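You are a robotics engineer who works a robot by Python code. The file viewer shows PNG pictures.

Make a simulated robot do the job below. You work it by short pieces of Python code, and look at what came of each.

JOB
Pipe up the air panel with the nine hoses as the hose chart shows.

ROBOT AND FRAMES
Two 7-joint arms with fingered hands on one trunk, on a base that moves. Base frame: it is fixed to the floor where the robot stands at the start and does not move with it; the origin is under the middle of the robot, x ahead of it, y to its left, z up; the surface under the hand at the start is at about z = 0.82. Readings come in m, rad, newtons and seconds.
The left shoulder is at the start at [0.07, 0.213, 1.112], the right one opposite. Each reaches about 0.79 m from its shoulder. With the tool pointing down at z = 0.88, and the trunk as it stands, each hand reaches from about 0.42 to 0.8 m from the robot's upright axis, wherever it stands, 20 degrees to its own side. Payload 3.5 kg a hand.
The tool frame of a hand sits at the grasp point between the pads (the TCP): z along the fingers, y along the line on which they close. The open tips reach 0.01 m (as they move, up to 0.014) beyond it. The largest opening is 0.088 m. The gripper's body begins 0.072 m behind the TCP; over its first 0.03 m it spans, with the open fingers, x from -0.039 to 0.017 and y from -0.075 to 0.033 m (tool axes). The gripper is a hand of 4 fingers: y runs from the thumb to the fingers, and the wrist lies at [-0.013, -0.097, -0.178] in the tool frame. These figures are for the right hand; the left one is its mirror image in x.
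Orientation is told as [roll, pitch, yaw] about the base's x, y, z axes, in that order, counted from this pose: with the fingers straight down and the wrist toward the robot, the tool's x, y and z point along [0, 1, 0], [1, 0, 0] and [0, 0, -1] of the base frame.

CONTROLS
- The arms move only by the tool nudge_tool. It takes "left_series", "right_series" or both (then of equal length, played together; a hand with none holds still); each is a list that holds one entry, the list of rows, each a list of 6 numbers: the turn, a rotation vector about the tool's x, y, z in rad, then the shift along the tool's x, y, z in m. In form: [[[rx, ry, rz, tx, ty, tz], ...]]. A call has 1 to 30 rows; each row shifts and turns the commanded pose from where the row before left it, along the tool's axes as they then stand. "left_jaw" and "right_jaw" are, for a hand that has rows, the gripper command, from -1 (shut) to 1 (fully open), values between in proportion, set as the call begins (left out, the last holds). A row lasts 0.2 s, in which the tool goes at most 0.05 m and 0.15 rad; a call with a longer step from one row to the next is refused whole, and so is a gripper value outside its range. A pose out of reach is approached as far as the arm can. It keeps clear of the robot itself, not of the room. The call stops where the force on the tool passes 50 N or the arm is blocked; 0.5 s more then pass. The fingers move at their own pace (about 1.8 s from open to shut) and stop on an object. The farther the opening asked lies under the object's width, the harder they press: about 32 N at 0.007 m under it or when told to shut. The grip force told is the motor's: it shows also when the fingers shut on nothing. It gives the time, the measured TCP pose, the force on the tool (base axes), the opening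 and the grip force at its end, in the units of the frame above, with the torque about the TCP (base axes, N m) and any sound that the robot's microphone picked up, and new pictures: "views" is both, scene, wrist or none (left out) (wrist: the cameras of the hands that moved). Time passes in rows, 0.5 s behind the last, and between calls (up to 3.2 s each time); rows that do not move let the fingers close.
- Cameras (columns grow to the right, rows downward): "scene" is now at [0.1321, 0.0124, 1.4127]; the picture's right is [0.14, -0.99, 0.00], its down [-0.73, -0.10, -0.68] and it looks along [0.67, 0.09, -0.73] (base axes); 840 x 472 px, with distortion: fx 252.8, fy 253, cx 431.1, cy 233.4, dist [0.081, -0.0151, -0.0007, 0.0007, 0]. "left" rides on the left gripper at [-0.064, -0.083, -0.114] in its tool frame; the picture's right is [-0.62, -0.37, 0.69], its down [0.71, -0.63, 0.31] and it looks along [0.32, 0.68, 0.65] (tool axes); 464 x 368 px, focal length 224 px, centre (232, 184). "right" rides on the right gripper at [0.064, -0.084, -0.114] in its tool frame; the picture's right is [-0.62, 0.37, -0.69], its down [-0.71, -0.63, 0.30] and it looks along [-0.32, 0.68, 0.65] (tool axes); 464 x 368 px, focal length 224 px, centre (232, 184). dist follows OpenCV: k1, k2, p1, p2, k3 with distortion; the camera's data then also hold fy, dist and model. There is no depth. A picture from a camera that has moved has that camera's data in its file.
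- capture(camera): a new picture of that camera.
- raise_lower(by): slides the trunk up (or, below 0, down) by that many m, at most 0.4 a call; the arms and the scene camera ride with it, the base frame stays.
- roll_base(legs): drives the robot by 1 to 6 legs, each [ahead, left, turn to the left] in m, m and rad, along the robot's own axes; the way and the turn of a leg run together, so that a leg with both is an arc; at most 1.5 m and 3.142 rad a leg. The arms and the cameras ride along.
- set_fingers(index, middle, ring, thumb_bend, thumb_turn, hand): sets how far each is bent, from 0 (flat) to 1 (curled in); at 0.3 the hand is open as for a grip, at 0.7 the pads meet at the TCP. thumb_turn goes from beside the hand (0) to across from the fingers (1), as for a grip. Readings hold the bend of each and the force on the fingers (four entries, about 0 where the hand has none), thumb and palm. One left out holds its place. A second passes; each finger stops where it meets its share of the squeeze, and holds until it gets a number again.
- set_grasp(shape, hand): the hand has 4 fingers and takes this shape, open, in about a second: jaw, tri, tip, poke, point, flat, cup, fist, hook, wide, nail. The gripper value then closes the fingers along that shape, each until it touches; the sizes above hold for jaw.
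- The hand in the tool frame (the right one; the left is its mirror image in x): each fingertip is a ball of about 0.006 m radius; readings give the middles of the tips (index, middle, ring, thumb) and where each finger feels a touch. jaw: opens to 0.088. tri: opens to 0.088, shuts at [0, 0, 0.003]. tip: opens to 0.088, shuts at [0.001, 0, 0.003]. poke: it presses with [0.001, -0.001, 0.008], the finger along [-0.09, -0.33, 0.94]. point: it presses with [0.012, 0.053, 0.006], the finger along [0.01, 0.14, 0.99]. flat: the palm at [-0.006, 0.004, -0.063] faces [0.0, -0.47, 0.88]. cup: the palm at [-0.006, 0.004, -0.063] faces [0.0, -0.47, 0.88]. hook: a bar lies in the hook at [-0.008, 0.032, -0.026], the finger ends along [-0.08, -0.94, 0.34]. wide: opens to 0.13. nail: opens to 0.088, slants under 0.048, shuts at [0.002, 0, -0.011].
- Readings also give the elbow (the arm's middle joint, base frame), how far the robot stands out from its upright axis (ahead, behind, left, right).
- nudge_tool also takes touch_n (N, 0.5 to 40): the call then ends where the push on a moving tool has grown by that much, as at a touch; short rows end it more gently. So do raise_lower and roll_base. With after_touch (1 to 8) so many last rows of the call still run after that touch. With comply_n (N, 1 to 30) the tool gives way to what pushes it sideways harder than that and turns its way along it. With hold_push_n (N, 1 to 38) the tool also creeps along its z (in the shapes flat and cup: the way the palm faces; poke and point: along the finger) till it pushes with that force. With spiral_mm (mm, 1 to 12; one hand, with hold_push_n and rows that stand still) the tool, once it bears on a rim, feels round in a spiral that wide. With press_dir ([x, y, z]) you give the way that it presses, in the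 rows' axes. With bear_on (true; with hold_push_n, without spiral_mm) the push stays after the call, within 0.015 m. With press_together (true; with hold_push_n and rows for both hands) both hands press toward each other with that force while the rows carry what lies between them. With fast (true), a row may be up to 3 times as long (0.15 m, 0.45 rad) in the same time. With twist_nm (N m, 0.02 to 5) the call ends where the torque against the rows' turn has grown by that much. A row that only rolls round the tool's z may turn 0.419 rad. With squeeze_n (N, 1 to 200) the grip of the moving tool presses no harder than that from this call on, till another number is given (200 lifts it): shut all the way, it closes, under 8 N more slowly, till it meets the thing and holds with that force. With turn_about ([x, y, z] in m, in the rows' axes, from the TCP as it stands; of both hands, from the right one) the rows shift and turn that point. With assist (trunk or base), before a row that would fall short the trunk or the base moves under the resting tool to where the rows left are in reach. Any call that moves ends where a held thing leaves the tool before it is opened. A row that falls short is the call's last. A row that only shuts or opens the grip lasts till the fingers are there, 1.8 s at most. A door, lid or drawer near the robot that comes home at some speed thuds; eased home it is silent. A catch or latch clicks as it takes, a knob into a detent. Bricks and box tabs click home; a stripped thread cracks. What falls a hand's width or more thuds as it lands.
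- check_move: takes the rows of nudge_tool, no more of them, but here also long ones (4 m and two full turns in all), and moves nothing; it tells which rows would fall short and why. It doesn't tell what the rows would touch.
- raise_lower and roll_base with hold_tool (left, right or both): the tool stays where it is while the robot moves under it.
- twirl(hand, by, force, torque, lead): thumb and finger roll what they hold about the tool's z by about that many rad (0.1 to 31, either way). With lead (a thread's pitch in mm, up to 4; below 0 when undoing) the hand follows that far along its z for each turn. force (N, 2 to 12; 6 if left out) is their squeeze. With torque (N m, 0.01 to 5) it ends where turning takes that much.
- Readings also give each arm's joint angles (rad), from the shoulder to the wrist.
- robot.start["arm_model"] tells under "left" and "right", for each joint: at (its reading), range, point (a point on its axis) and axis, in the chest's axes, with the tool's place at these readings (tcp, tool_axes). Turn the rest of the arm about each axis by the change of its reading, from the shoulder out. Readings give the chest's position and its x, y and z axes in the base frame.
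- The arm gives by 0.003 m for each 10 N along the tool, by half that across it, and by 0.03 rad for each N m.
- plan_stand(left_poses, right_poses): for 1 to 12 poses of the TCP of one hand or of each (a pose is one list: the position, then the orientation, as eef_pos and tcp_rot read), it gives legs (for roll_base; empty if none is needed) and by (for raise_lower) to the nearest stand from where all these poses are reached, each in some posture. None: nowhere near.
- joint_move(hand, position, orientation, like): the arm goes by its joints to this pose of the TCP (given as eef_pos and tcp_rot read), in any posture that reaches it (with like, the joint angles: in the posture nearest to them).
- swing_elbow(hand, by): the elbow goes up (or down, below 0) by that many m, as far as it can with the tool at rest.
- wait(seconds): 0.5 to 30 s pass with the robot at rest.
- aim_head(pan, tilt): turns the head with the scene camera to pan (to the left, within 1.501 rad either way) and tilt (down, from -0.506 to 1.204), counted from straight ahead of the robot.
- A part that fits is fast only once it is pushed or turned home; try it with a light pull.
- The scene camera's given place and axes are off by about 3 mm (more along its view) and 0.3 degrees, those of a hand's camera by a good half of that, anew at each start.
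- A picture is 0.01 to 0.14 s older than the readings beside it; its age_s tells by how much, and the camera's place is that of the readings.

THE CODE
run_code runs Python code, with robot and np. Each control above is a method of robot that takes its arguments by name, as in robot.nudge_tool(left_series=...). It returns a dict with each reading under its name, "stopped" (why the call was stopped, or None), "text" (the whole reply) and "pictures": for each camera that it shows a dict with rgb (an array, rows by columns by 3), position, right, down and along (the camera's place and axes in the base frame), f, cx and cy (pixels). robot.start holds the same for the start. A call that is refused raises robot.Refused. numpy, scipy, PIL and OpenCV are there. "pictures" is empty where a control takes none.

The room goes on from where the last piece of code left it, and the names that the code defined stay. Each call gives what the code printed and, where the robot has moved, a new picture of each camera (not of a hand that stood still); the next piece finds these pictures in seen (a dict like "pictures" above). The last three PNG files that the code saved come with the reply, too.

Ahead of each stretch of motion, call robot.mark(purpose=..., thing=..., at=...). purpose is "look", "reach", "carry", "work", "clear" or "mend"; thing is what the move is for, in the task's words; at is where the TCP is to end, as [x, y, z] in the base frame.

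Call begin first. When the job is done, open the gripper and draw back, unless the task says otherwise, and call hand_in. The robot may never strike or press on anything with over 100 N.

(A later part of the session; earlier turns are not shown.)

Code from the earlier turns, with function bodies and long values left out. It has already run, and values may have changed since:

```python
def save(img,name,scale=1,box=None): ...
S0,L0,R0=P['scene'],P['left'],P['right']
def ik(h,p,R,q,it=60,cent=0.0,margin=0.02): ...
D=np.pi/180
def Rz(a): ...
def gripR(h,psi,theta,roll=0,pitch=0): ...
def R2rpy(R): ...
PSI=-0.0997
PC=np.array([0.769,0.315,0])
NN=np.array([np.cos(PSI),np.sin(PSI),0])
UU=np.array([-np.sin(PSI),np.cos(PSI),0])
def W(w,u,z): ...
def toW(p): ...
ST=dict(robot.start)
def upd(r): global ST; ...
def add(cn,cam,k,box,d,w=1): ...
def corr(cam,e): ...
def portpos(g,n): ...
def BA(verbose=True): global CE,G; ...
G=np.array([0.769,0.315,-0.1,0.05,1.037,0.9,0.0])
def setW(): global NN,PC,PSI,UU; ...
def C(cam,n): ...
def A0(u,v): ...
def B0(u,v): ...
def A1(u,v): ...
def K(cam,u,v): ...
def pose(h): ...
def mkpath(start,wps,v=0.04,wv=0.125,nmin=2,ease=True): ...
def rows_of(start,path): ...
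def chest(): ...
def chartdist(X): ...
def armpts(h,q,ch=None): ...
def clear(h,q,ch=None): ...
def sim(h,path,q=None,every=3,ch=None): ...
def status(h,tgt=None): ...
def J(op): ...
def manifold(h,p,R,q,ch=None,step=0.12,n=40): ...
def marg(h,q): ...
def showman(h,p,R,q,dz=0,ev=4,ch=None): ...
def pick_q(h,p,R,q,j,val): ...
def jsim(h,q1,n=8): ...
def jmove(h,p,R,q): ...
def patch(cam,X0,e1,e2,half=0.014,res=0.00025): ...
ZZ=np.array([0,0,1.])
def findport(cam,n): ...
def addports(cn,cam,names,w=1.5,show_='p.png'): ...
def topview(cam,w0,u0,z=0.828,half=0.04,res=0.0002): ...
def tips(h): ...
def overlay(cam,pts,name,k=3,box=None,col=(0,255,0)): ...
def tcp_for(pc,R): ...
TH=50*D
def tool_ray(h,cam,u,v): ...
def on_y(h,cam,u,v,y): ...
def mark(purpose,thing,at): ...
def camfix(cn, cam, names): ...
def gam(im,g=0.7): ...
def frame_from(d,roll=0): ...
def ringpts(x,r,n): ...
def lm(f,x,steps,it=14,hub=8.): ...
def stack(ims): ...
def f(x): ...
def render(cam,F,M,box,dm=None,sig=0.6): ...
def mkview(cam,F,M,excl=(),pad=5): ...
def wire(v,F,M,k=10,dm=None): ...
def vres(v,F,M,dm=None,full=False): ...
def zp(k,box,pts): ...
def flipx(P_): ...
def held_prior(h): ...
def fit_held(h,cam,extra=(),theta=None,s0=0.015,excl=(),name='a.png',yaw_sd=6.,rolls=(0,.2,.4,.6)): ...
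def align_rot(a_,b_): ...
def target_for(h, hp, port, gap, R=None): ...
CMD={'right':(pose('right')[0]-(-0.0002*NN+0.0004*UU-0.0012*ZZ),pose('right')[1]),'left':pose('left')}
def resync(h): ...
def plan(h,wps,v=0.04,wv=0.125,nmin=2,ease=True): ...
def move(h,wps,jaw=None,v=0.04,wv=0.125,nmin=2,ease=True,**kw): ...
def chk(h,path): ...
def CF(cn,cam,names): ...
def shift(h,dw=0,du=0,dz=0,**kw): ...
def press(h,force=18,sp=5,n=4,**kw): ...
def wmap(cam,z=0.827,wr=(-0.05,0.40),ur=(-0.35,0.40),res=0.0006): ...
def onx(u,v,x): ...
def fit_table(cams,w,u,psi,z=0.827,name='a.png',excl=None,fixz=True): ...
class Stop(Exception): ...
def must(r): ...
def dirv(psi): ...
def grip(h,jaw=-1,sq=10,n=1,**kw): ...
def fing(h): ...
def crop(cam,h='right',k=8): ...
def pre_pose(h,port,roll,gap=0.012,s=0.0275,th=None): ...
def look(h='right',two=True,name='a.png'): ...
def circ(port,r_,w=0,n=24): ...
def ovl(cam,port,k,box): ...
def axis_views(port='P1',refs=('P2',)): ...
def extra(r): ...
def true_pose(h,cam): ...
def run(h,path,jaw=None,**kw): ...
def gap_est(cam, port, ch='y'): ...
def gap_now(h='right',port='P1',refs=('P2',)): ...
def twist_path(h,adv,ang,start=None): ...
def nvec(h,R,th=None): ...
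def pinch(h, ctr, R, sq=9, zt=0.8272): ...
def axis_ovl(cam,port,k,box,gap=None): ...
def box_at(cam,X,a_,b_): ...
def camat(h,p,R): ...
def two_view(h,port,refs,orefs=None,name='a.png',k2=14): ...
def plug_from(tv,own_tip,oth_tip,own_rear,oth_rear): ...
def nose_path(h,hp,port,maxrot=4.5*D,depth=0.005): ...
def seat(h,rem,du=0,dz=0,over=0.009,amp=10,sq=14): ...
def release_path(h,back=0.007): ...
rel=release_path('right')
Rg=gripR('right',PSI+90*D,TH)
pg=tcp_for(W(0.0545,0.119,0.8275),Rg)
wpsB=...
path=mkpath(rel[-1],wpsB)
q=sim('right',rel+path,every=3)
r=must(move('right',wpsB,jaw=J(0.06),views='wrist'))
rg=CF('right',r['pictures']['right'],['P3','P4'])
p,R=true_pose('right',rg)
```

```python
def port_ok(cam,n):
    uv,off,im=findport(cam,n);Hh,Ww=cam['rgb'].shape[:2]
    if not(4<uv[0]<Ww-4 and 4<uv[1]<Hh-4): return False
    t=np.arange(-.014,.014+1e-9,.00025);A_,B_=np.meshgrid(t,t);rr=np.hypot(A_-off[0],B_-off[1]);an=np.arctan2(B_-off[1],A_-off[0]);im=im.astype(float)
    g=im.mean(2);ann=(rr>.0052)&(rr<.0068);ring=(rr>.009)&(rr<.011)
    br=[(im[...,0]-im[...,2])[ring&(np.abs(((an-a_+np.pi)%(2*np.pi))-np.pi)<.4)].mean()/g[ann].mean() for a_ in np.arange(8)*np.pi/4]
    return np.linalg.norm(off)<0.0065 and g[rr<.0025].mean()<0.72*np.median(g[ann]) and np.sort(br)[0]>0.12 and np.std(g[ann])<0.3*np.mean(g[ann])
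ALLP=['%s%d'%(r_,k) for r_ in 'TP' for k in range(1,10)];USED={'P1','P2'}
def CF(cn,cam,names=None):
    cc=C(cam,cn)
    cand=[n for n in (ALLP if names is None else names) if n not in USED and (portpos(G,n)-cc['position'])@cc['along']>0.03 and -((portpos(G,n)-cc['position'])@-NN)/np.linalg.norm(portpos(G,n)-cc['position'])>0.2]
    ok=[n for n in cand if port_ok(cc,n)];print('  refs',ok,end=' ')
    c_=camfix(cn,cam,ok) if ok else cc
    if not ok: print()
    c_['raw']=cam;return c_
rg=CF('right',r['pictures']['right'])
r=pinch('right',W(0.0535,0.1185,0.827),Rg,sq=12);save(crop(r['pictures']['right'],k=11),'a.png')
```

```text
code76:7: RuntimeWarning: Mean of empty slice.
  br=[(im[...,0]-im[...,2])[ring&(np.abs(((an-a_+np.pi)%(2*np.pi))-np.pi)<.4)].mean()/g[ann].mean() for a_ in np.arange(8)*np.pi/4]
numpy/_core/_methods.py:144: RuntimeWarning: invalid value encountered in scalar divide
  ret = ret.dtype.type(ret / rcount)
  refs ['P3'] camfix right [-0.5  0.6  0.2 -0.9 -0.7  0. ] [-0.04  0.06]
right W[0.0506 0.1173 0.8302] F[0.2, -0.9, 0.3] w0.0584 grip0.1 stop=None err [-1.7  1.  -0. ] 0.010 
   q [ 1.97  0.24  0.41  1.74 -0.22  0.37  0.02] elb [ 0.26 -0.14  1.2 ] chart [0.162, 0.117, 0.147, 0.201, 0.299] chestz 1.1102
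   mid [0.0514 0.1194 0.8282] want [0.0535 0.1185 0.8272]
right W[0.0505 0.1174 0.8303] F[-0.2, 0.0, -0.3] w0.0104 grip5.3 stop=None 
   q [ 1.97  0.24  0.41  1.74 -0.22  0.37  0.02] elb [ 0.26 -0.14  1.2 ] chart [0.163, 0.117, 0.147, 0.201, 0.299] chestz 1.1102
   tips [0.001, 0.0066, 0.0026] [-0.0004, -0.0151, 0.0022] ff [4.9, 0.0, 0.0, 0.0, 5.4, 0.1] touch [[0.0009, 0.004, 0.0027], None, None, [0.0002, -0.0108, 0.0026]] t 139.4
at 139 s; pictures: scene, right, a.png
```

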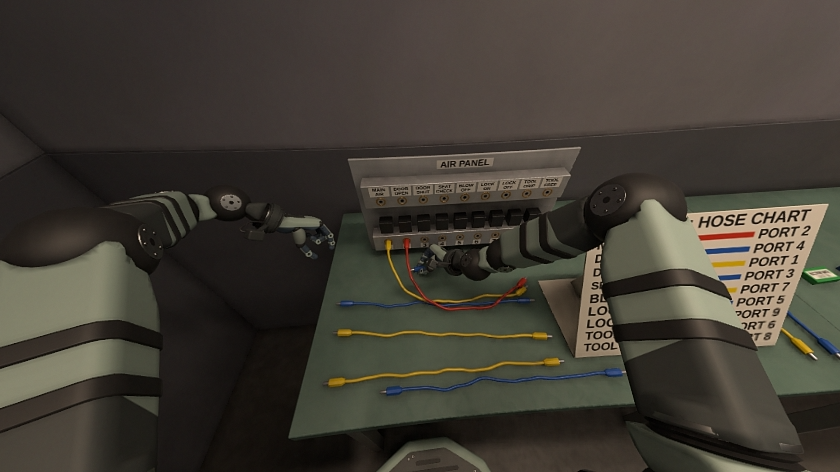

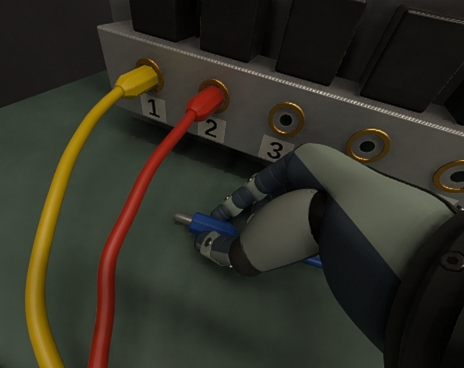

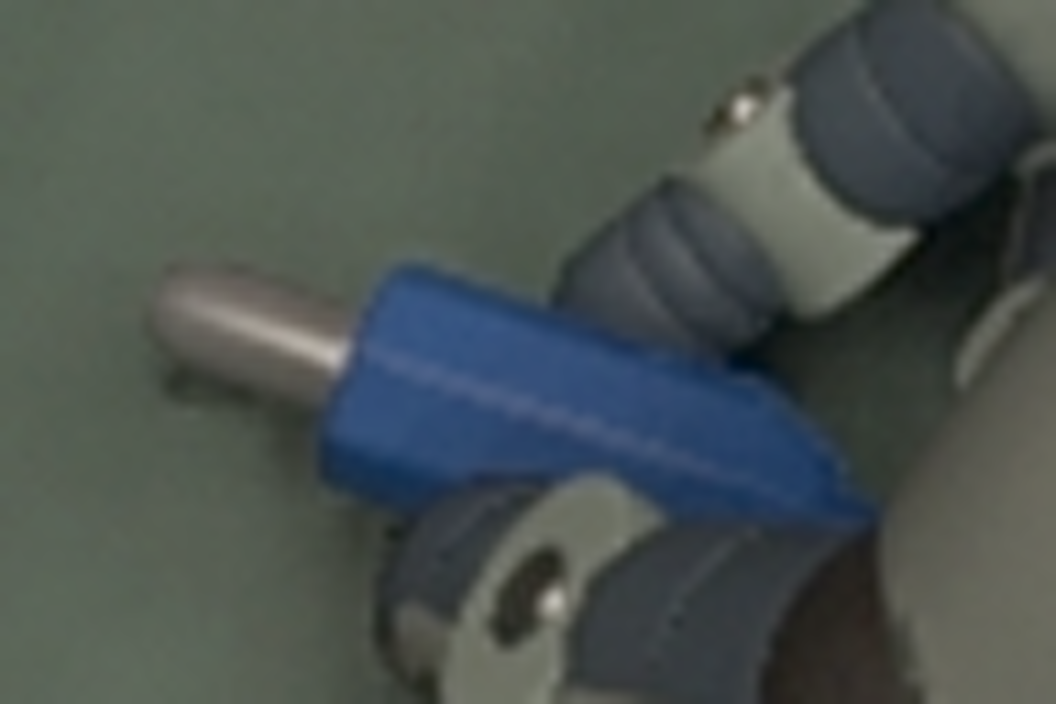

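```python
import warnings;warnings.filterwarnings('ignore')
def pre_pose(h,port,roll,gap=0.010,s=0.031,th=None,pitch=-2.5*D,dz=-0.001):
    R=gripR(h,PSI,th or TH,roll,pitch);return portpos(G,port)-(gap+s)*NN+dz*ZZ-R@held_prior(h),R
def two_view(h,port,other=True,name='a.png',k2=16):
    o='left' if h=='right' else 'right'
    a_=CF(h,robot.capture(camera=h)['pictures'][h]);b1=(150,188,256,252) if h=='right' else (208,188,314,252);ims=[axis_ovl(a_,port,11,b1)];out=dict(own=a_,b1=b1,h=h,port=port)
    if other:
        b_=CF(o,robot.capture(camera=o)['pictures'][o]);b2=box_at(b_,np.array([portpos(G,port),portpos(G,port)-0.06*NN]),14,14);k2=min(k2,1160//(b2[2]-b2[0]));ims.append(axis_ovl(b_,port,k2,b2));out.update(oth=b_,b2=b2,k2=k2)
    save(stack(ims),name);return out
tg=pre_pose('right','P3',50*D)
mark('carry','blue hose to port 3',tg[0]+0.024*NN)
path=plan('right',[(W(0.062,0.10,0.89),gripR('right',PSI+85*D,TH,4*D)),(W(0.095,0.13,0.98),gripR('right',PSI+70*D,TH,15*D)),(W(0.115,0.17,1.04),gripR('right',PSI+50*D,TH,28*D)),(W(0.10,0.11,0.94),gripR('right',PSI+12*D,TH,46*D)),tg],v=0.035)
q=sim('right',path,every=3)
print(min(toW(p+R@np.array([.064,-.084,-.114]))[0] for p,R in path),min(toW(p+R@np.array([0,.04,-.04]))[0] for p,R in path))
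r=must(run('right',path,jaw=-1,squeeze_n=14));fing('right')
tv=two_view('right','P3');save(wmap(C(robot.capture(camera='scene')['pictures']['scene'],'scene')),'c.png')
```

```text
2 [2.26 0.29 0.48 1.94 0.04 0.28 0.35] e0.000 m0.58 elb [ 0.3  -0.16  1.27] chart [0.239, 0.155, 0.16, 0.188, 0.287]
5 [2.52 0.18 0.68 2.01 0.38 0.06 0.96] e0.000 m0.45 elb [ 0.35 -0.12  1.34] chart [0.32, 0.264, 0.256, 0.256, 0.335]
8 [ 2.61  0.1   0.83  1.93  0.56 -0.18  1.42] e0.000 m0.36 elb [ 0.37 -0.09  1.35] chart [0.346, 0.326, 0.317, 0.317, 0.372]
11 [ 2.52  0.12  0.82  2.01  0.62 -0.06  1.77] e0.000 m0.44 elb [ 0.35 -0.1   1.34] chart [0.327, 0.302, 0.292, 0.292, 0.324]
14 [2.35 0.13 0.76 2.03 0.65 0.09 2.09] e0.000 m0.48 elb [ 0.31 -0.1   1.3 ] chart [0.285, 0.256, 0.262, 0.262, 0.268]
17 [2.17 0.09 0.7  1.78 0.63 0.07 2.14] e0.000 m0.49 elb [ 0.28 -0.09  1.26] chart [0.237, 0.219, 0.255, 0.258, 0.271]
0.06068263356143904 0.013922591864082448
right W[0.0417 0.0966 0.8845] F[0.3, 0.1, 0.0] w0.0091 grip6.5 stop=None err [-1.1  0.6 -0.8] 0.006 
   q [2.18 0.09 0.69 1.8  0.62 0.07 2.14] elb [ 0.28 -0.09  1.26] chart [0.24, 0.22, 0.253, 0.256, 0.269] chestz 1.1102
   tips [0.001, 0.0066, 0.0026] [0.0012, -0.0139, 0.0019] ff [5.5, 0.1, 0.0, 0.1, 5.5, 0.0] touch [[0.0008, 0.0045, 0.0025], None, None, [0.0007, -0.0101, 0.0027]] t 143.4
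  refs ['P3', 'P4', 'P5'] camfix right [-0.2  0.8  0.  -1.  -0.3  0.1] [-0.07 -0.03  0.04  0.12  0.01 -0.02]
  refs ['P3', 'P4'] camfix left [ 0.3 -0.2 -0.2  0.9  0.9  0.2] [ 0.07  0.1  -0.02 -0.14]
at 144 s; pictures: scene, right, a.png, c.png
```

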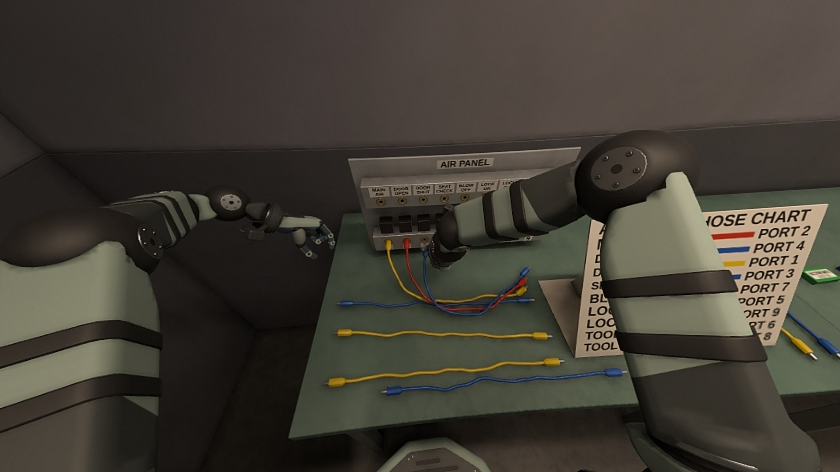

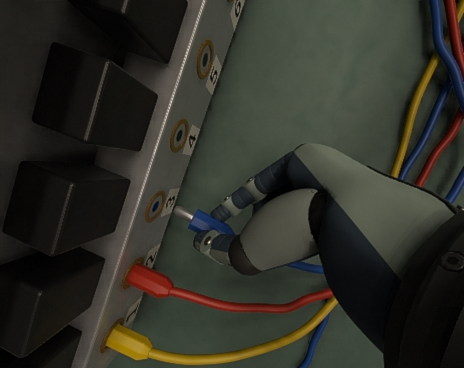

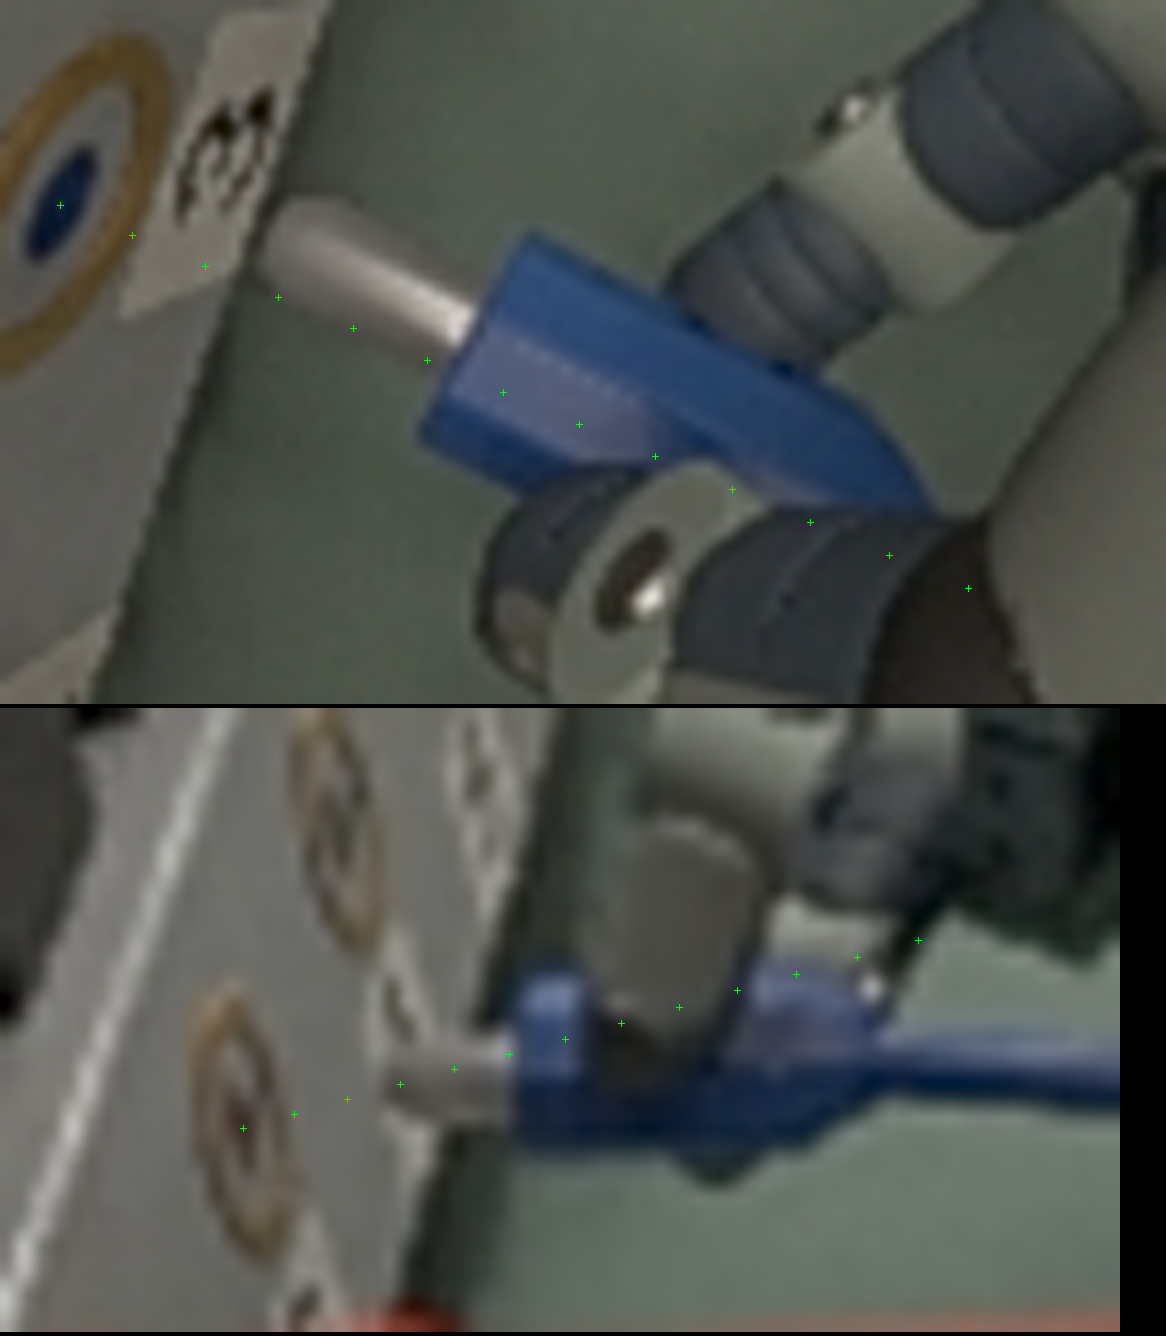

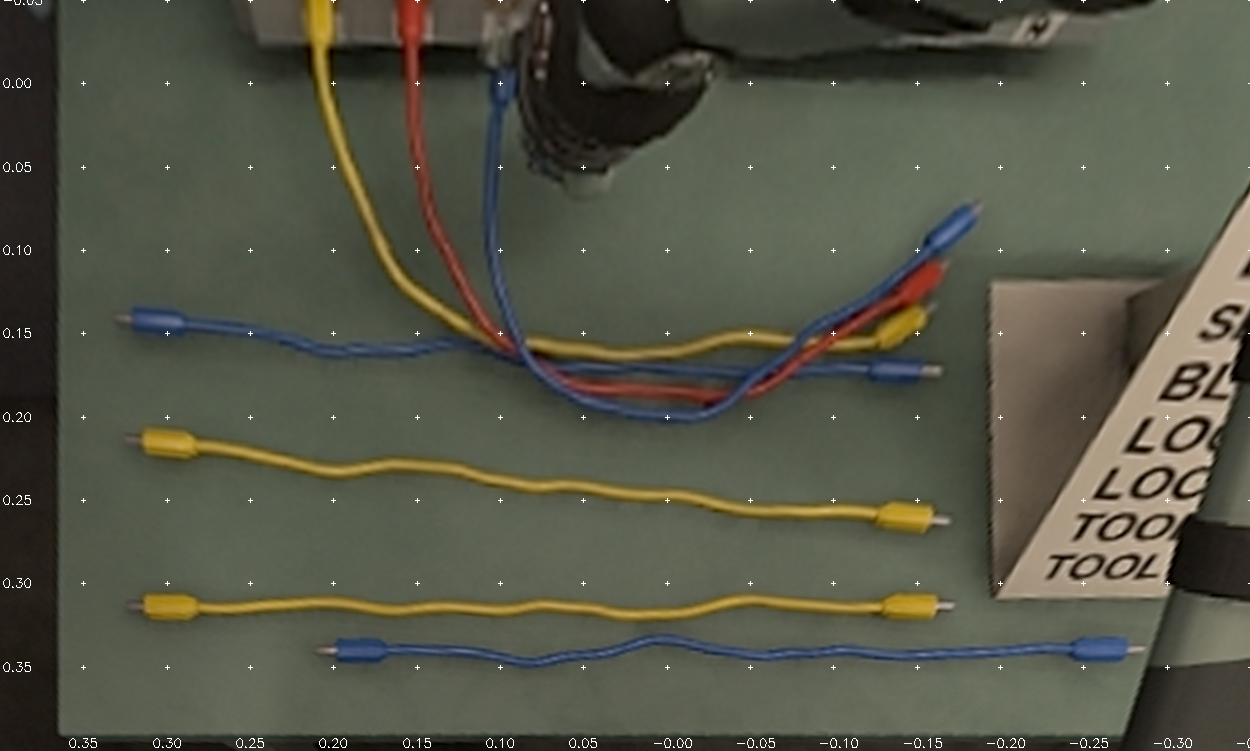

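```python
hp=plug_from(tv,(266,226),(384,1078),(925,545),(880,1068))
path=nose_path('right',hp,'P3',maxrot=1.0*D,depth=0.0045);print(len(path))
mark('work','push blue hose into port 3',path[-1][0]+0.01*NN)
r=run('right',path,touch_n=4);fing('right');extra(r)
tv=two_view('right','P3')
```

```text
[0.0126 0.0965 0.8876] [0.0001, 0.0001]
[0.0559 0.1017 0.8793] [0.0005, 0.0005]
dir [-0.9756 -0.1179  0.1852] tip tool [ 0.0247 -0.0025  0.0159] d tool [ 0.8949 -0.0963  0.4357] mid W [0.0394 0.1007 0.8866]
7
right W[0.0259 0.0952 0.8839] F[-1.5, 0.7, 0.1] w0.0079 grip6.1 stop=None err [ 0.3 -1.2 -2.3] 0.004 
   q [ 2.16  0.12  0.65  1.71  0.53 -0.    1.96] elb [ 0.28 -0.1   1.25] chart [0.23, 0.204, 0.235, 0.244, 0.277] chestz 1.1102
   tips [0.0005, 0.0074, 0.0044] [-0.0002, -0.0144, 0.0017] ff [6.0, 0.0, 0.0, 0.1, 5.6, 0.0] touch [[-0.0007, 0.0038, 0.0035], None, None, [0.0, -0.0106, 0.0025]] t 145.4
   extra: []
  refs ['P4', 'P5'] camfix right [ 0.1  0.2 -0.4  0.   0.3 -0.3] [ 0.02  0.14 -0.01 -0.11]
  refs ['P4', 'P5'] camfix left [ 0.1 -0.3 -0.2  1.2  0.4 -0.1] [ 0.07 -0.01 -0.06 -0.05]
at 145 s; pictures: scene, right, a.png
```

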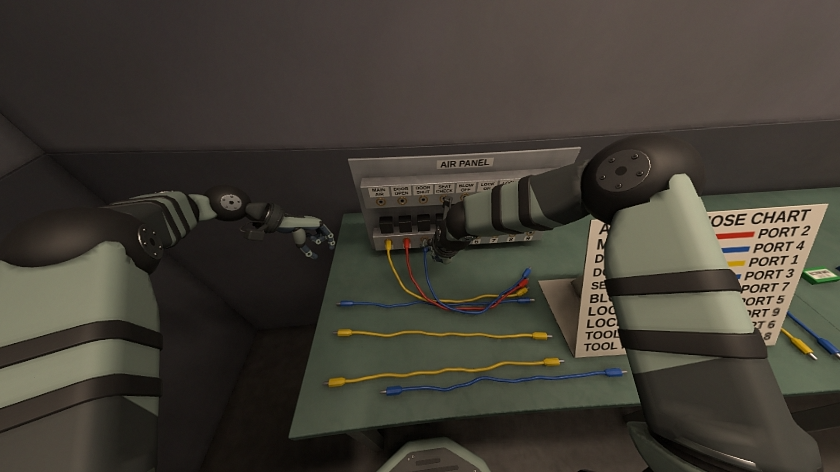

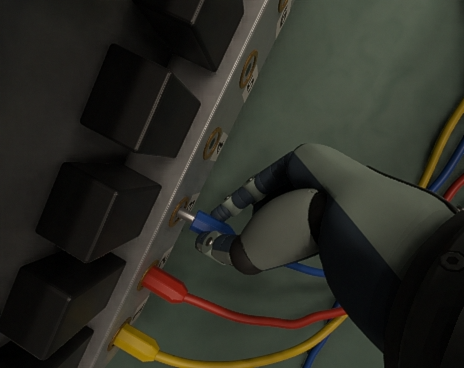

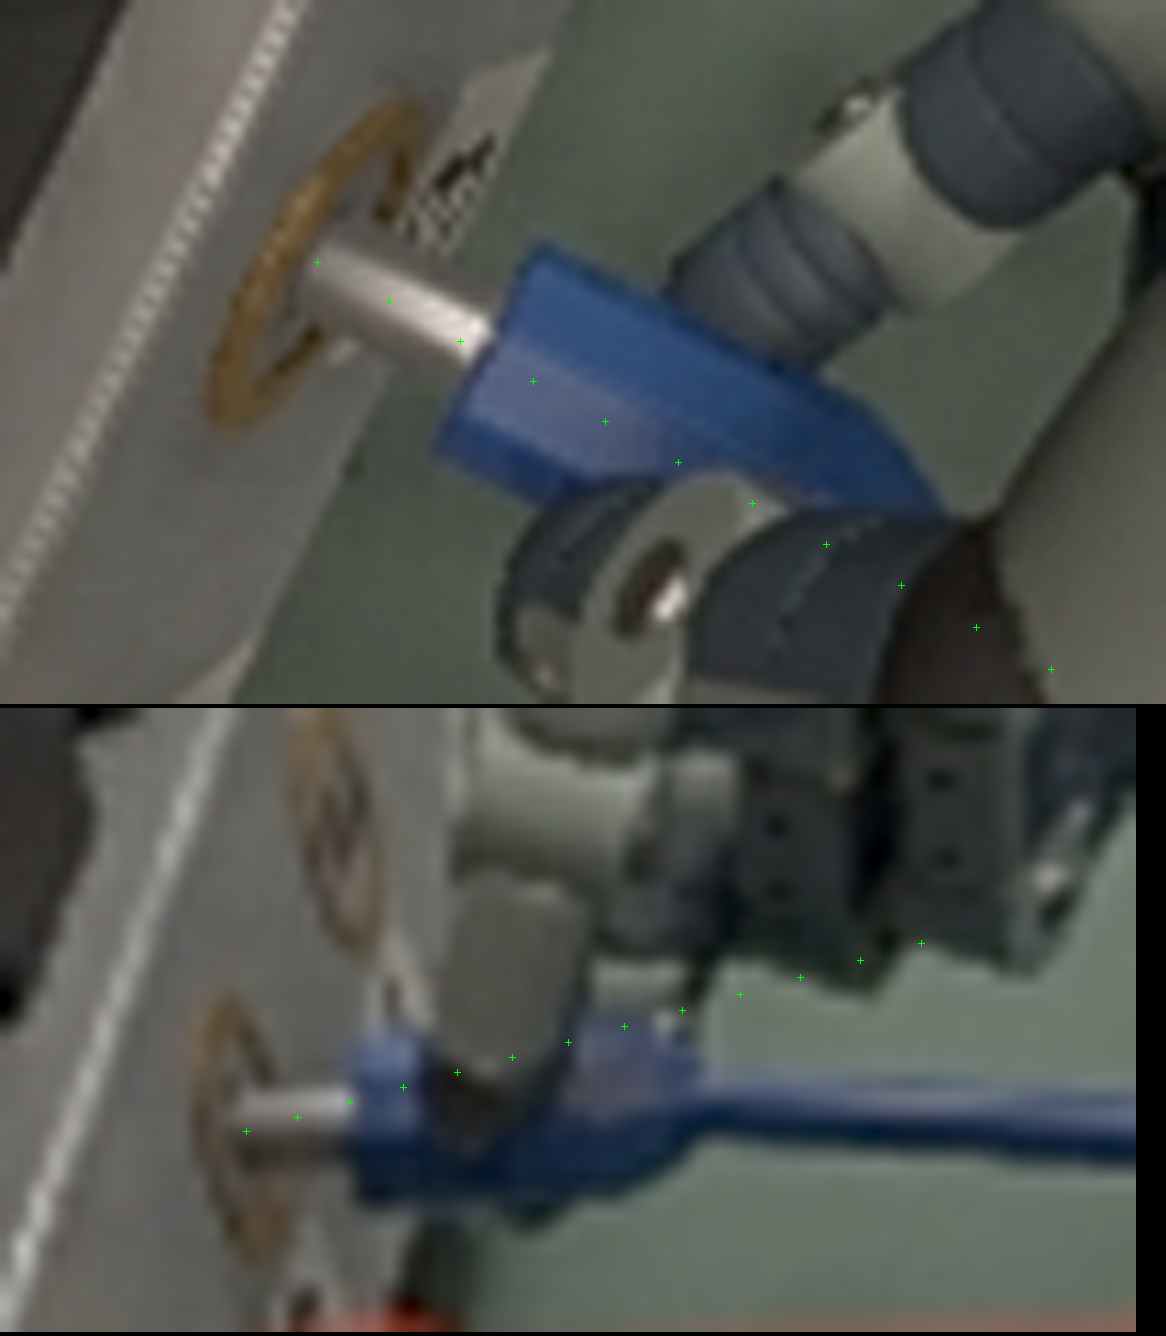

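```python
def seat(h,rem,du=0,dz=0,over=0.009,amp=9,sq=14,bias=0.0032):
    tot=rem+over;lat=np.hypot(du,dz);nl=1+int(lat/0.0025)
    adv=[0.0012*(i+1) for i in range(nl-1)];a0=adv[-1] if adv else 0
    adv+=list(np.arange(a0+0.003,tot,0.003))+[tot]*2;n=len(adv)
    pat=[0]*(nl-1)+[.5,1,.4,-.4,-1,-.4,.4,1,.4,-.4,-1,-.4,.4,1];sg=1 if h=='right' else -1;ang=[sg*amp*x for x in pat[:n]]
    yb=-CMD[h][1][:,1];yb=yb-(yb@NN)*NN
    path=twist_path(h,adv,ang);path=[(p+(du*UU+dz*ZZ)*min(1,(i+1)/nl)+yb*bias*min(1,adv[i]/(0.7*tot)),R) for i,(p,R) in enumerate(path)]
    r=run(h,path,jaw=-1,squeeze_n=sq,views='wrist');fing(h);extra(r);print('F w,u,z',toW(PC+np.array(ST[h+'_contact_force'])))
    print('camera w',round(float(toW(r['pictures'][h]['position'])[0]),4));return r
r=seat('right',0.0115,du=-0.0006,dz=0.0057)
tv=two_view('right','P3')
```

```text
right W[0.0101 0.0954 0.8905] F[-11.4, -0.3, -3.3] w0.0080 grip14.5 stop=None err [ 5.  -2.1 -2.9] 0.008 
   q [ 2.11  0.23  0.66  1.66  0.41 -0.03  1.89] elb [ 0.28 -0.13  1.24] chart [0.206, 0.17, 0.2, 0.224, 0.267] chestz 1.1099
   >> heard: snap
   tips [0.0008, 0.0087, 0.0043] [-0.0019, -0.0132, 0.0018] ff [14.9, 0.1, 0.1, 0.0, 11.4, 0.0] touch [[0.0005, 0.0048, 0.0049], None, None, [-0.0033, -0.0091, 0.001]] t 147.9
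   extra: ['heard: snap']
F w,u,z [11.3032 -1.5124 -3.3   ]
camera w 0.0184
  refs [] 
  refs []
at 148 s; pictures: scene, right, a.png
```

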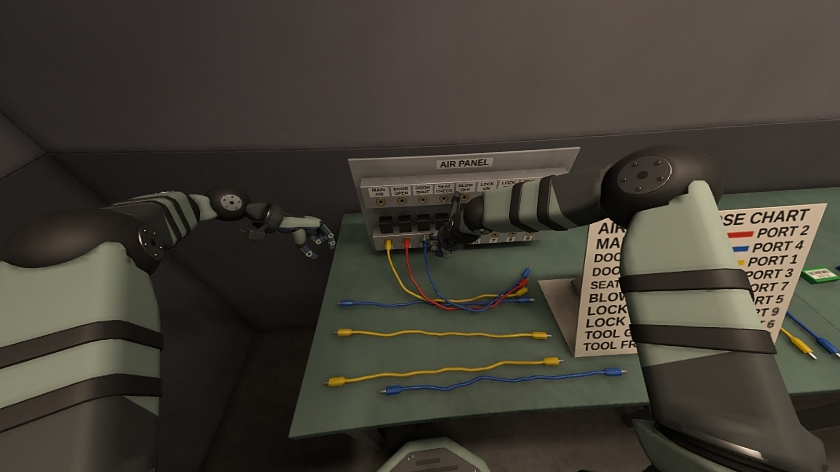

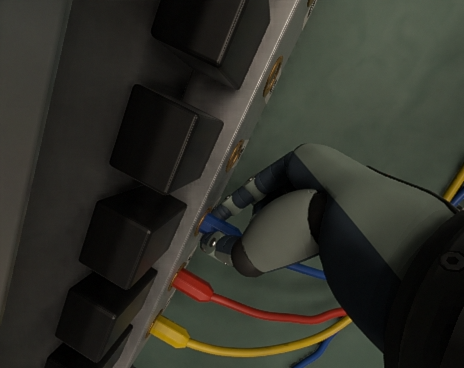

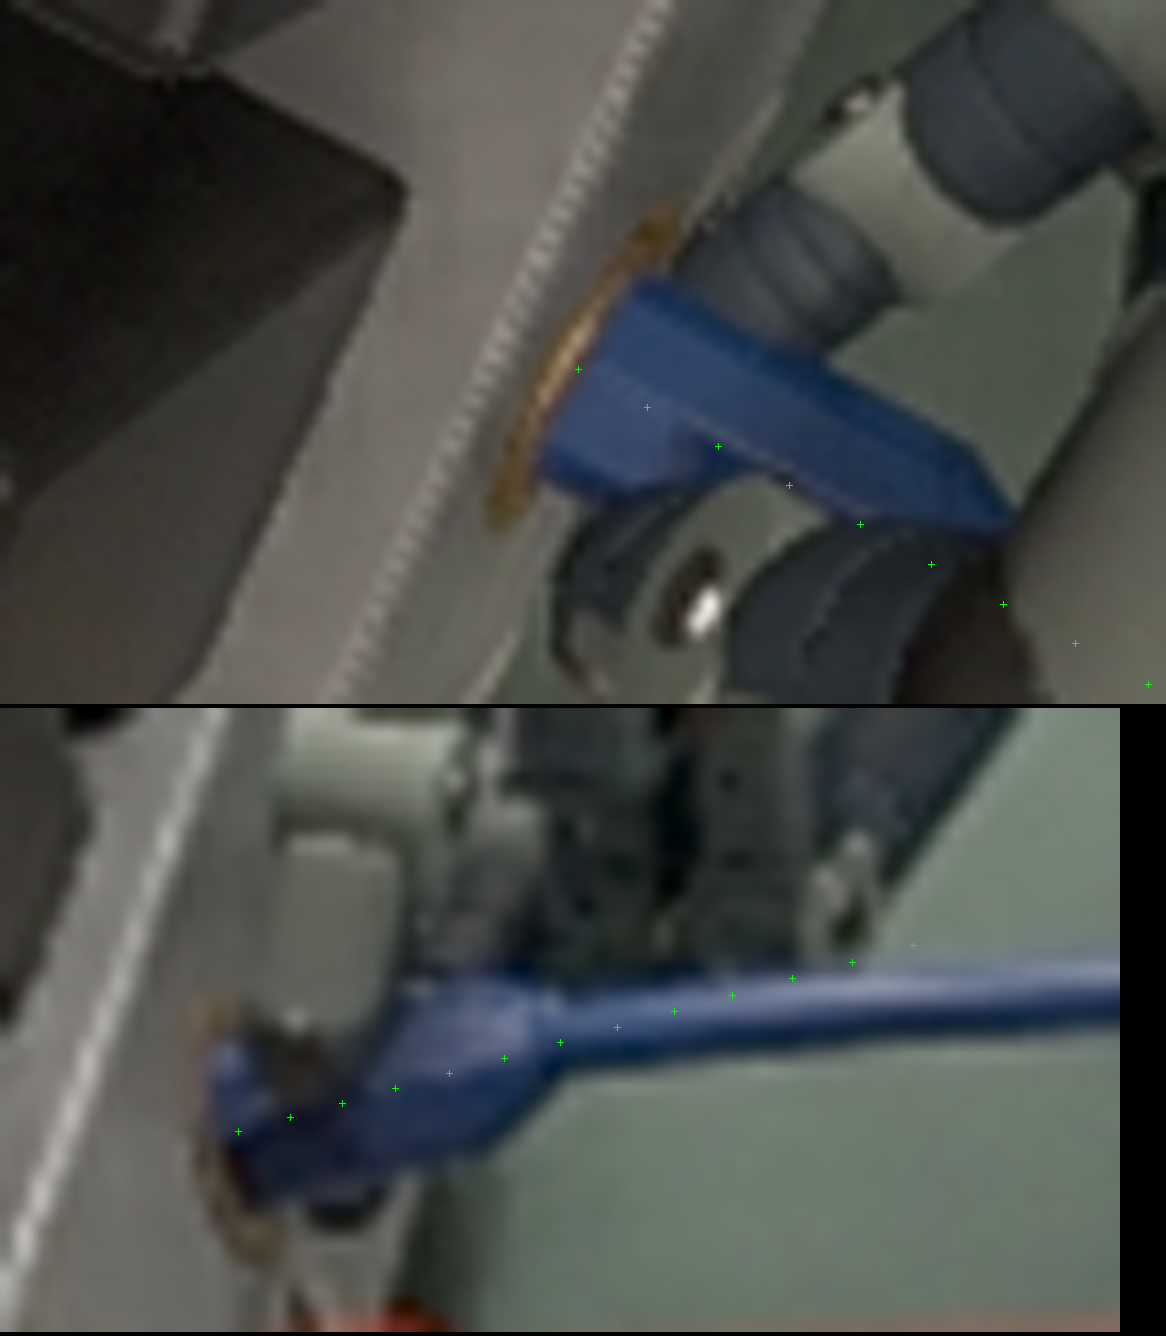

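```python
USED|={'P3'};TH=46*D
sc=C(robot.capture(camera='scene')['pictures']['scene'],'scene')
ctr,psi=fit_table([sc,C(L0,'left')],0.3405,0.1845,90*D)
rel=release_path('right');Rg=gripR('right',PSI+90*D,TH);pg=tcp_for(ctr-0.004*UU,Rg)
wps=[(W(0.14,0.09,0.95),gripR('right',PSI+30*D,TH,35*D)),(W(0.28,0.16,0.91),gripR('right',PSI+75*D,TH,8*D)),(pg+0.022*ZZ,Rg)]
path=mkpath(rel[-1],wps);q=sim('right',rel+path+[(pg,Rg)],every=3);chk('right',rel+path+[(pg,Rg)]);print(np.round(toW(armpts('right',q)[2]),3))
```

```text
plug centre W [0.3393 0.1872 0.826 ] psi 89.9 roll 0 pitch 0.6 cost 25.7
2 [2.12 0.24 0.66 1.71 0.41 0.01 1.9 ] e0.000 m0.64 elb [ 0.28 -0.14  1.24] chart [0.208, 0.169, 0.197, 0.22, 0.26]
5 [2.23 0.31 0.64 1.85 0.43 0.02 1.86] e0.000 m0.67 elb [ 0.3  -0.16  1.27] chart [0.236, 0.175, 0.187, 0.197, 0.232]
8 [2.46 0.22 0.67 2.17 0.55 0.17 1.83] e0.000 m0.34 elb [ 0.33 -0.13  1.32] chart [0.303, 0.247, 0.234, 0.234, 0.251]
11 [2.54 0.11 0.73 2.4  0.59 0.39 1.75] e0.000 m0.12 elb [ 0.35 -0.1   1.34] chart [0.331, 0.291, 0.266, 0.264, 0.293]
14 [ 2.53 -0.05  0.81  2.49  0.63  0.64  1.66] e0.019 m0.02 elb [ 0.35 -0.05  1.34] chart [0.342, 0.322, 0.292, 0.291, 0.34]
17 [ 2.52 -0.38  0.91  2.49  0.79  0.91  1.81] e0.061 m0.02 elb [0.37 0.05 1.32] chart [0.361, 0.373, 0.324, 0.324, 0.395]
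20 [ 2.   -0.38  0.71  2.49  1.45  1.22  2.7 ] e0.183 m0.02 elb [0.29 0.04 1.2 ] chart [0.297, 0.298, 0.263, 0.263, 0.308]
21 [1.33 0.32 1.15 2.49 0.8  1.47 0.3 ] e0.013 m0.02 elb [ 0.26 -0.15  1.03] chart [0.078, 0.078, 0.274, 0.3, 0.382]
right hand would fall short: row 15, 16, 17, 18, 19 (row 15: joint 4 at its end (1 is at the shoulder); short by 0.01 m and 0.052 rad; the last pose is in reach with the trunk moved by 0.05 m; with assist the robot looks for a place from which the rows are in reach)
[[ 0.538 -0.02   1.11 ]
 [ 0.537 -0.087  1.11 ]
 [ 0.455 -0.114  1.09 ]
 [ 0.259 -0.151  1.029]
 [ 0.38   0.033  0.993]
 [ 0.43   0.052  0.943]
 [ 0.395  0.081  0.912]]
at 148 s; pictures: scene, a.png
```

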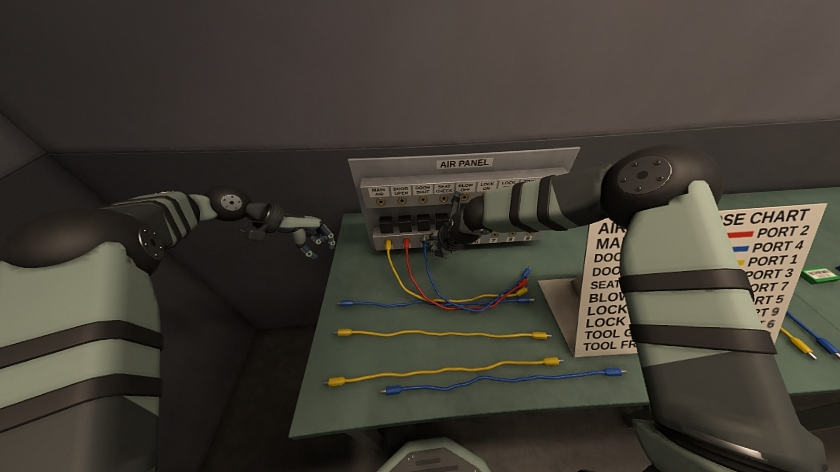

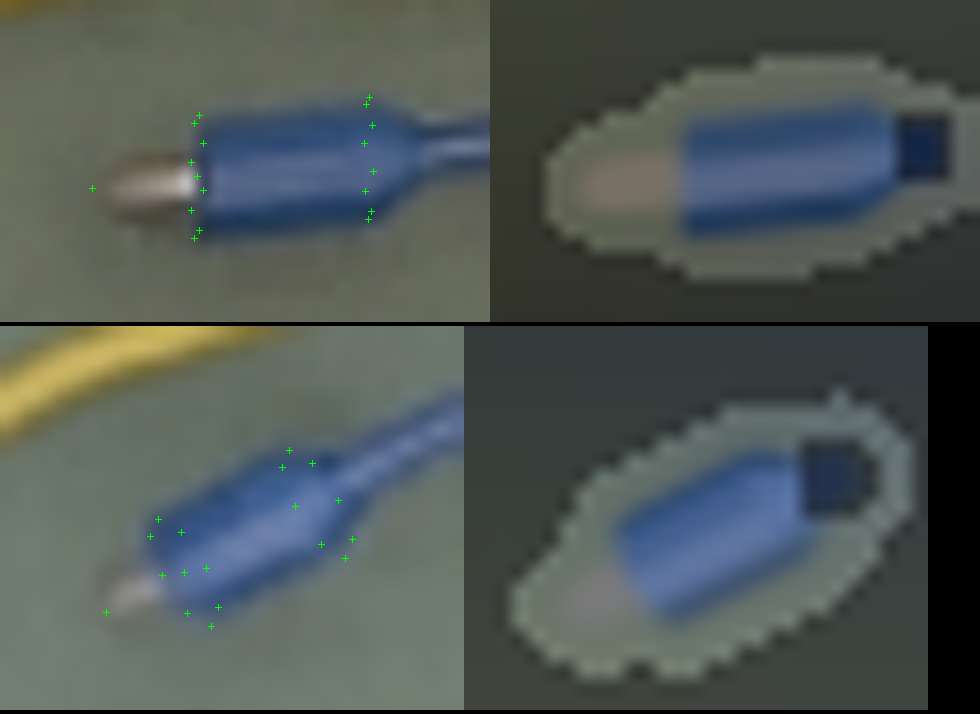

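```python
def chest_at(w,u,z,hd=0): return (W(w,u,z),Rz(PSI+hd))
def evalpose(h,p,R,ch,seeds=None,need=0.10):
    best=None
    for q0 in seeds or ([2.0,0.2,0.6,1.7,0.3,0.2,0.5],[1.3,0.3,1.4,1.6,0.5,0.6,-0.5],[2.0,0.1,0.9,1.6,0.7,0.1,2.0]):
        for q in manifold(h,p,R,np.array(q0),ch,step=0.2,n=14):
            c_=min(clear(h,q,ch)[:3]);m=marg(h,q);s=min(m,0.35)+3*min(c_-need,0)
            if best is None or s>best[0]: best=(s,m,c_,q)
        if best: break
    return best
tasks=[('BnL','right',W(.34,.183,.83),90,0),('P4','right',W(.018,.05,.888),0,58),('tailB','left',W(.087,-.17,.83),-52,0),('tailY','left',W(.143,-.14,.83),-55,0),('T1','left',W(.018,.2,1.029),0,-45),('T4','left',W(.018,.05,1.029),0,-55),('B2R','left',W(.173,-.135,.83),-90,0),('P5','left',W(.018,0,.888),0,-60),('Y2R','left',W(.261,-.14,.83),-90,0)]
for bw,bu,bz in [(0.6,0.0,1.11),(0.6,0.0,1.2),(0.6,-0.06,1.2),(0.57,-0.03,1.22)]:
    ch=chest_at(bw,bu,bz);out=[]
    for nm,h,p,psi,roll in tasks:
        b_=evalpose(h,p,gripR(h,PSI+psi*D,TH,roll*D),ch);out.append('%s %s'%(nm,'--' if b_ is None else '%.2f/%.2f'%(b_[1],b_[2])))
    print((bw,bu,bz),' | '.join(out))
```

```text
(0.6, 0.0, 1.11) BnL 0.34/0.06 | P4 0.37/0.14 | tailB 0.34/0.07 | tailY 0.02/0.12 | T1 0.38/0.42 | T4 0.37/0.30 | B2R 0.41/0.20 | P5 0.38/0.25 | Y2R 0.35/0.22
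(0.6, 0.0, 1.2) BnL 0.32/0.10 | P4 0.40/0.13 | tailB 0.30/0.07 | tailY 0.36/0.12 | T1 0.37/0.42 | T4 0.37/0.30 | B2R 0.43/0.20 | P5 0.43/0.25 | Y2R 0.35/0.22
(0.6, -0.06, 1.2) BnL 0.30/0.13 | P4 0.30/0.10 | tailB 0.36/0.07 | tailY 0.42/0.12 | T1 0.40/0.42 | T4 0.40/0.30 | B2R 0.42/0.20 | P5 0.39/0.25 | Y2R 0.35/0.22
(0.57, -0.03, 1.22) BnL 0.41/0.19 | P4 0.37/0.11 | tailB 0.36/0.07 | tailY 0.38/0.12 | T1 0.43/0.42 | T4 0.42/0.30 | B2R 0.38/0.20 | P5 0.41/0.25 | Y2R 0.51/0.22
at 148 s; pictures: none, as the robot has not moved
```

```python
mark('clear','blue hose in port 3',rel[-1][0])
r=must(run('right',rel,jaw=J(0.028)));resync('right')
mark('reach','blue hose for port 4',pg)
r=must(move('right',[(W(0.13,0.075,0.915),gripR('right',PSI+30*D,TH,35*D))]))
r=must(upd(robot.raise_lower(by=0.11)));resync('right');resync('left');status('right');status('left')
wps=[(W(0.27,0.15,0.93),gripR('right',PSI+72*D,TH,8*D)),(pg+0.024*ZZ,Rg)]
path=plan('right',wps);q=sim('right',path+[(pg,Rg)],every=2);chk('right',path+[(pg,Rg)]);print(np.round(toW(armpts('right',q)[2]),3))
```

```text
right W[0.0233 0.0729 0.9116] F[-0.2, -0.4, 0.2] w0.0306 grip0.0 stop=None err [-1.8  2.6  1.8] 0.003 
   q [ 2.19  0.32  0.65  1.79  0.41 -0.    1.88] elb [ 0.29 -0.16  1.26] chart [0.222, 0.163, 0.178, 0.194, 0.234] chestz 1.1096
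right W[0.131  0.0725 0.9127] F[-0.4, -1.2, -0.3] w0.0306 grip0.0 stop=None err [ 1.  -2.5 -2.3] 0.008 
   q [2.4  0.18 0.62 2.25 0.55 0.34 1.76] elb [ 0.32 -0.12  1.31] chart [0.289, 0.236, 0.224, 0.224, 0.247] chestz 1.1097
right W[0.1302 0.0709 1.0219] F[0.2, 0.0, -0.9] w0.0306 grip0.0 stop=None 
   q [2.41 0.18 0.62 2.25 0.55 0.34 1.77] elb [ 0.32 -0.12  1.42] chart [0.37, 0.288, 0.251, 0.242, 0.264] chestz 1.2192
left W[0.0491 0.353  1.0327] F[0.3, 0.4, -0.1] w0.0284 grip0.1 stop=None 
   q [ 2.02  0.31 -0.26  1.01 -1.21 -0.66 -0.2 ] elb [0.28 0.44 1.31] chart [0.664, 0.689, 0.69, 0.562, 0.609] chestz 1.2192
1 [2.39 0.12 0.63 2.32 0.54 0.48 1.69] e0.000 m0.19 elb [ 0.32 -0.1   1.42] chart [0.37, 0.296, 0.262, 0.255, 0.283]
3 [ 2.33 -0.01  0.65  2.4   0.57  0.7   1.64] e0.000 m0.11 elb [ 0.31 -0.06  1.41] chart [0.367, 0.311, 0.28, 0.274, 0.31]
5 [ 2.24 -0.22  0.66  2.45  0.68  0.92  1.71] e0.000 m0.07 elb [ 0.3  -0.    1.38] chart [0.368, 0.335, 0.295, 0.291, 0.34]
7 [ 1.89 -0.38  0.76  2.43  1.41  1.1   2.12] e0.000 m0.02 elb [0.28 0.04 1.28] chart [0.334, 0.336, 0.309, 0.307, 0.368]
9 [ 1.42 -0.38  0.54  2.49  1.45  0.73  2.98] e0.327 m0.02 elb [0.28 0.04 1.15] chart [0.275, 0.275, 0.298, 0.206, 0.252]
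11 [ 0.85 -0.38  0.03  2.38  1.45  0.88  2.98] e0.480 m0.02 elb [0.35 0.03 1.02] chart [0.261, 0.261, 0.298, 0.237, 0.226]
12 [ 1.3  -0.25  0.65  2.12  1.45  1.61  1.53] e0.001 m0.02 elb [0.27 0.01 1.12] chart [0.236, 0.236, 0.302, 0.302, 0.383]
right hand would fall short: row 9, 10, 11, 12, 13 (row 9: the arm would meet the robot's body; short by 0.032 m and 0.122 rad; another posture of the arm reaches the last pose; with assist the robot looks for a place from which the rows are in reach)
[[ 0.537 -0.02   1.219]
 [ 0.536 -0.087  1.219]
 [ 0.453 -0.064  1.196]
 [ 0.272  0.007  1.122]
 [ 0.431  0.101  0.997]
 [ 0.436  0.049  0.947]
 [ 0.403  0.079  0.916]]
at 153 s; pictures: scene, right, left
```

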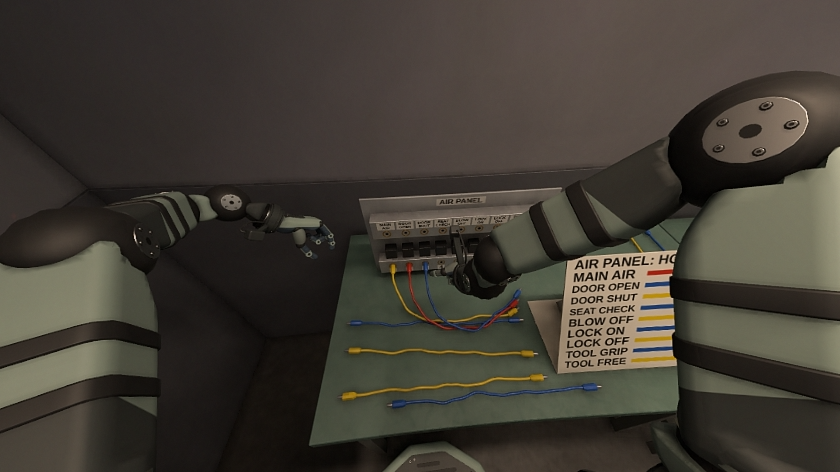

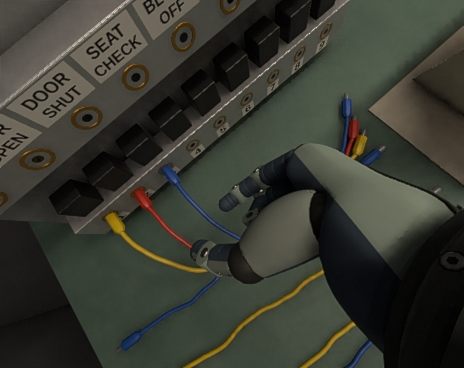

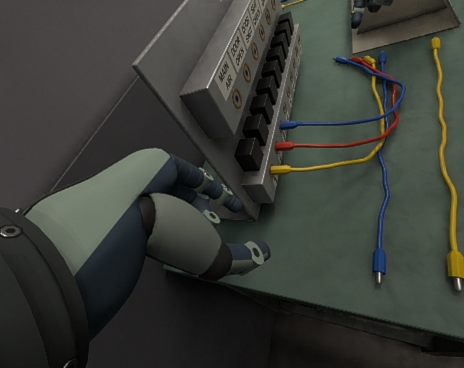

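```python
def simq(h,path,q=None,ch=None):
    o,Rc=ch or chest();q=np.array(ST[h+'_joint angles']) if q is None else q;mm=9;cc=9;ee=0
    for p,R in path:
        q,e,_=ik(h,Rc.T@(p-o),Rc.T@R,q,30);mm=min(mm,marg(h,q));cc=min(cc,min(clear(h,q,ch)[:3]));ee=max(ee,e)
    return q,round(float(mm),2),round(float(cc),3),round(float(ee),3)
showman('right',pg,Rg,np.array([1.3,0.1,1.0,2.1,0.5,1.2,0.2]),ev=3)
q0=np.array(ST['right_joint angles']);M_=manifold('right',*CMD['right'],q0,step=0.05,n=60)
for dz in (0,-0.05,-0.1,-0.15):
    qs=min([q for q in M_ if q[2]>=q0[2]-0.01],key=lambda q:abs(armpts('right',q)[2][3][2]-1.42-dz))
    for nm,wps in (('early',[(W(0.17,0.12,0.93),gripR('right',PSI+85*D,TH,0)),(W(0.28,0.17,0.875),Rg),(pg+0.024*ZZ,Rg)]),('mid',[(W(0.24,0.15,0.92),gripR('right',PSI+80*D,TH,3*D)),(pg+0.024*ZZ,Rg)])):
        q,mm,cc,ee=simq('right',plan('right',wps)+[(pg,Rg)],qs);print(dz,nm,np.round(q,2),mm,cc,ee)
```

```text
0 early [ 0.91  0.32  0.65  2.13 -1.36  0.95 -1.65] 0.02 0.119 0.0
0 mid [ 1.51 -0.38  0.45  2.18  0.74  1.54  1.17] 0.02 0.249 0.024
-0.05 early [ 0.91  0.32  0.65  2.13 -1.36  0.95 -1.65] 0.02 0.119 0.0
-0.05 mid [ 1.51 -0.38  0.45  2.18  0.74  1.54  1.17] 0.02 0.217 0.027
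-0.1 early [ 0.9   0.32  0.66  2.13 -1.35  0.94 -1.65] 0.03 0.118 0.0
-0.1 mid [ 1.51 -0.38  0.45  2.18  0.74  1.54  1.17] 0.02 0.179 0.033
-0.15 early [ 0.73  0.46  0.9   2.15 -1.17  0.87 -1.74] 0.15 0.136 0.0
-0.15 mid [ 0.91  0.32  0.65  2.13 -1.36  0.95 -1.65] 0.02 0.119 0.0
at 153 s; pictures: none, as the robot has not moved
```

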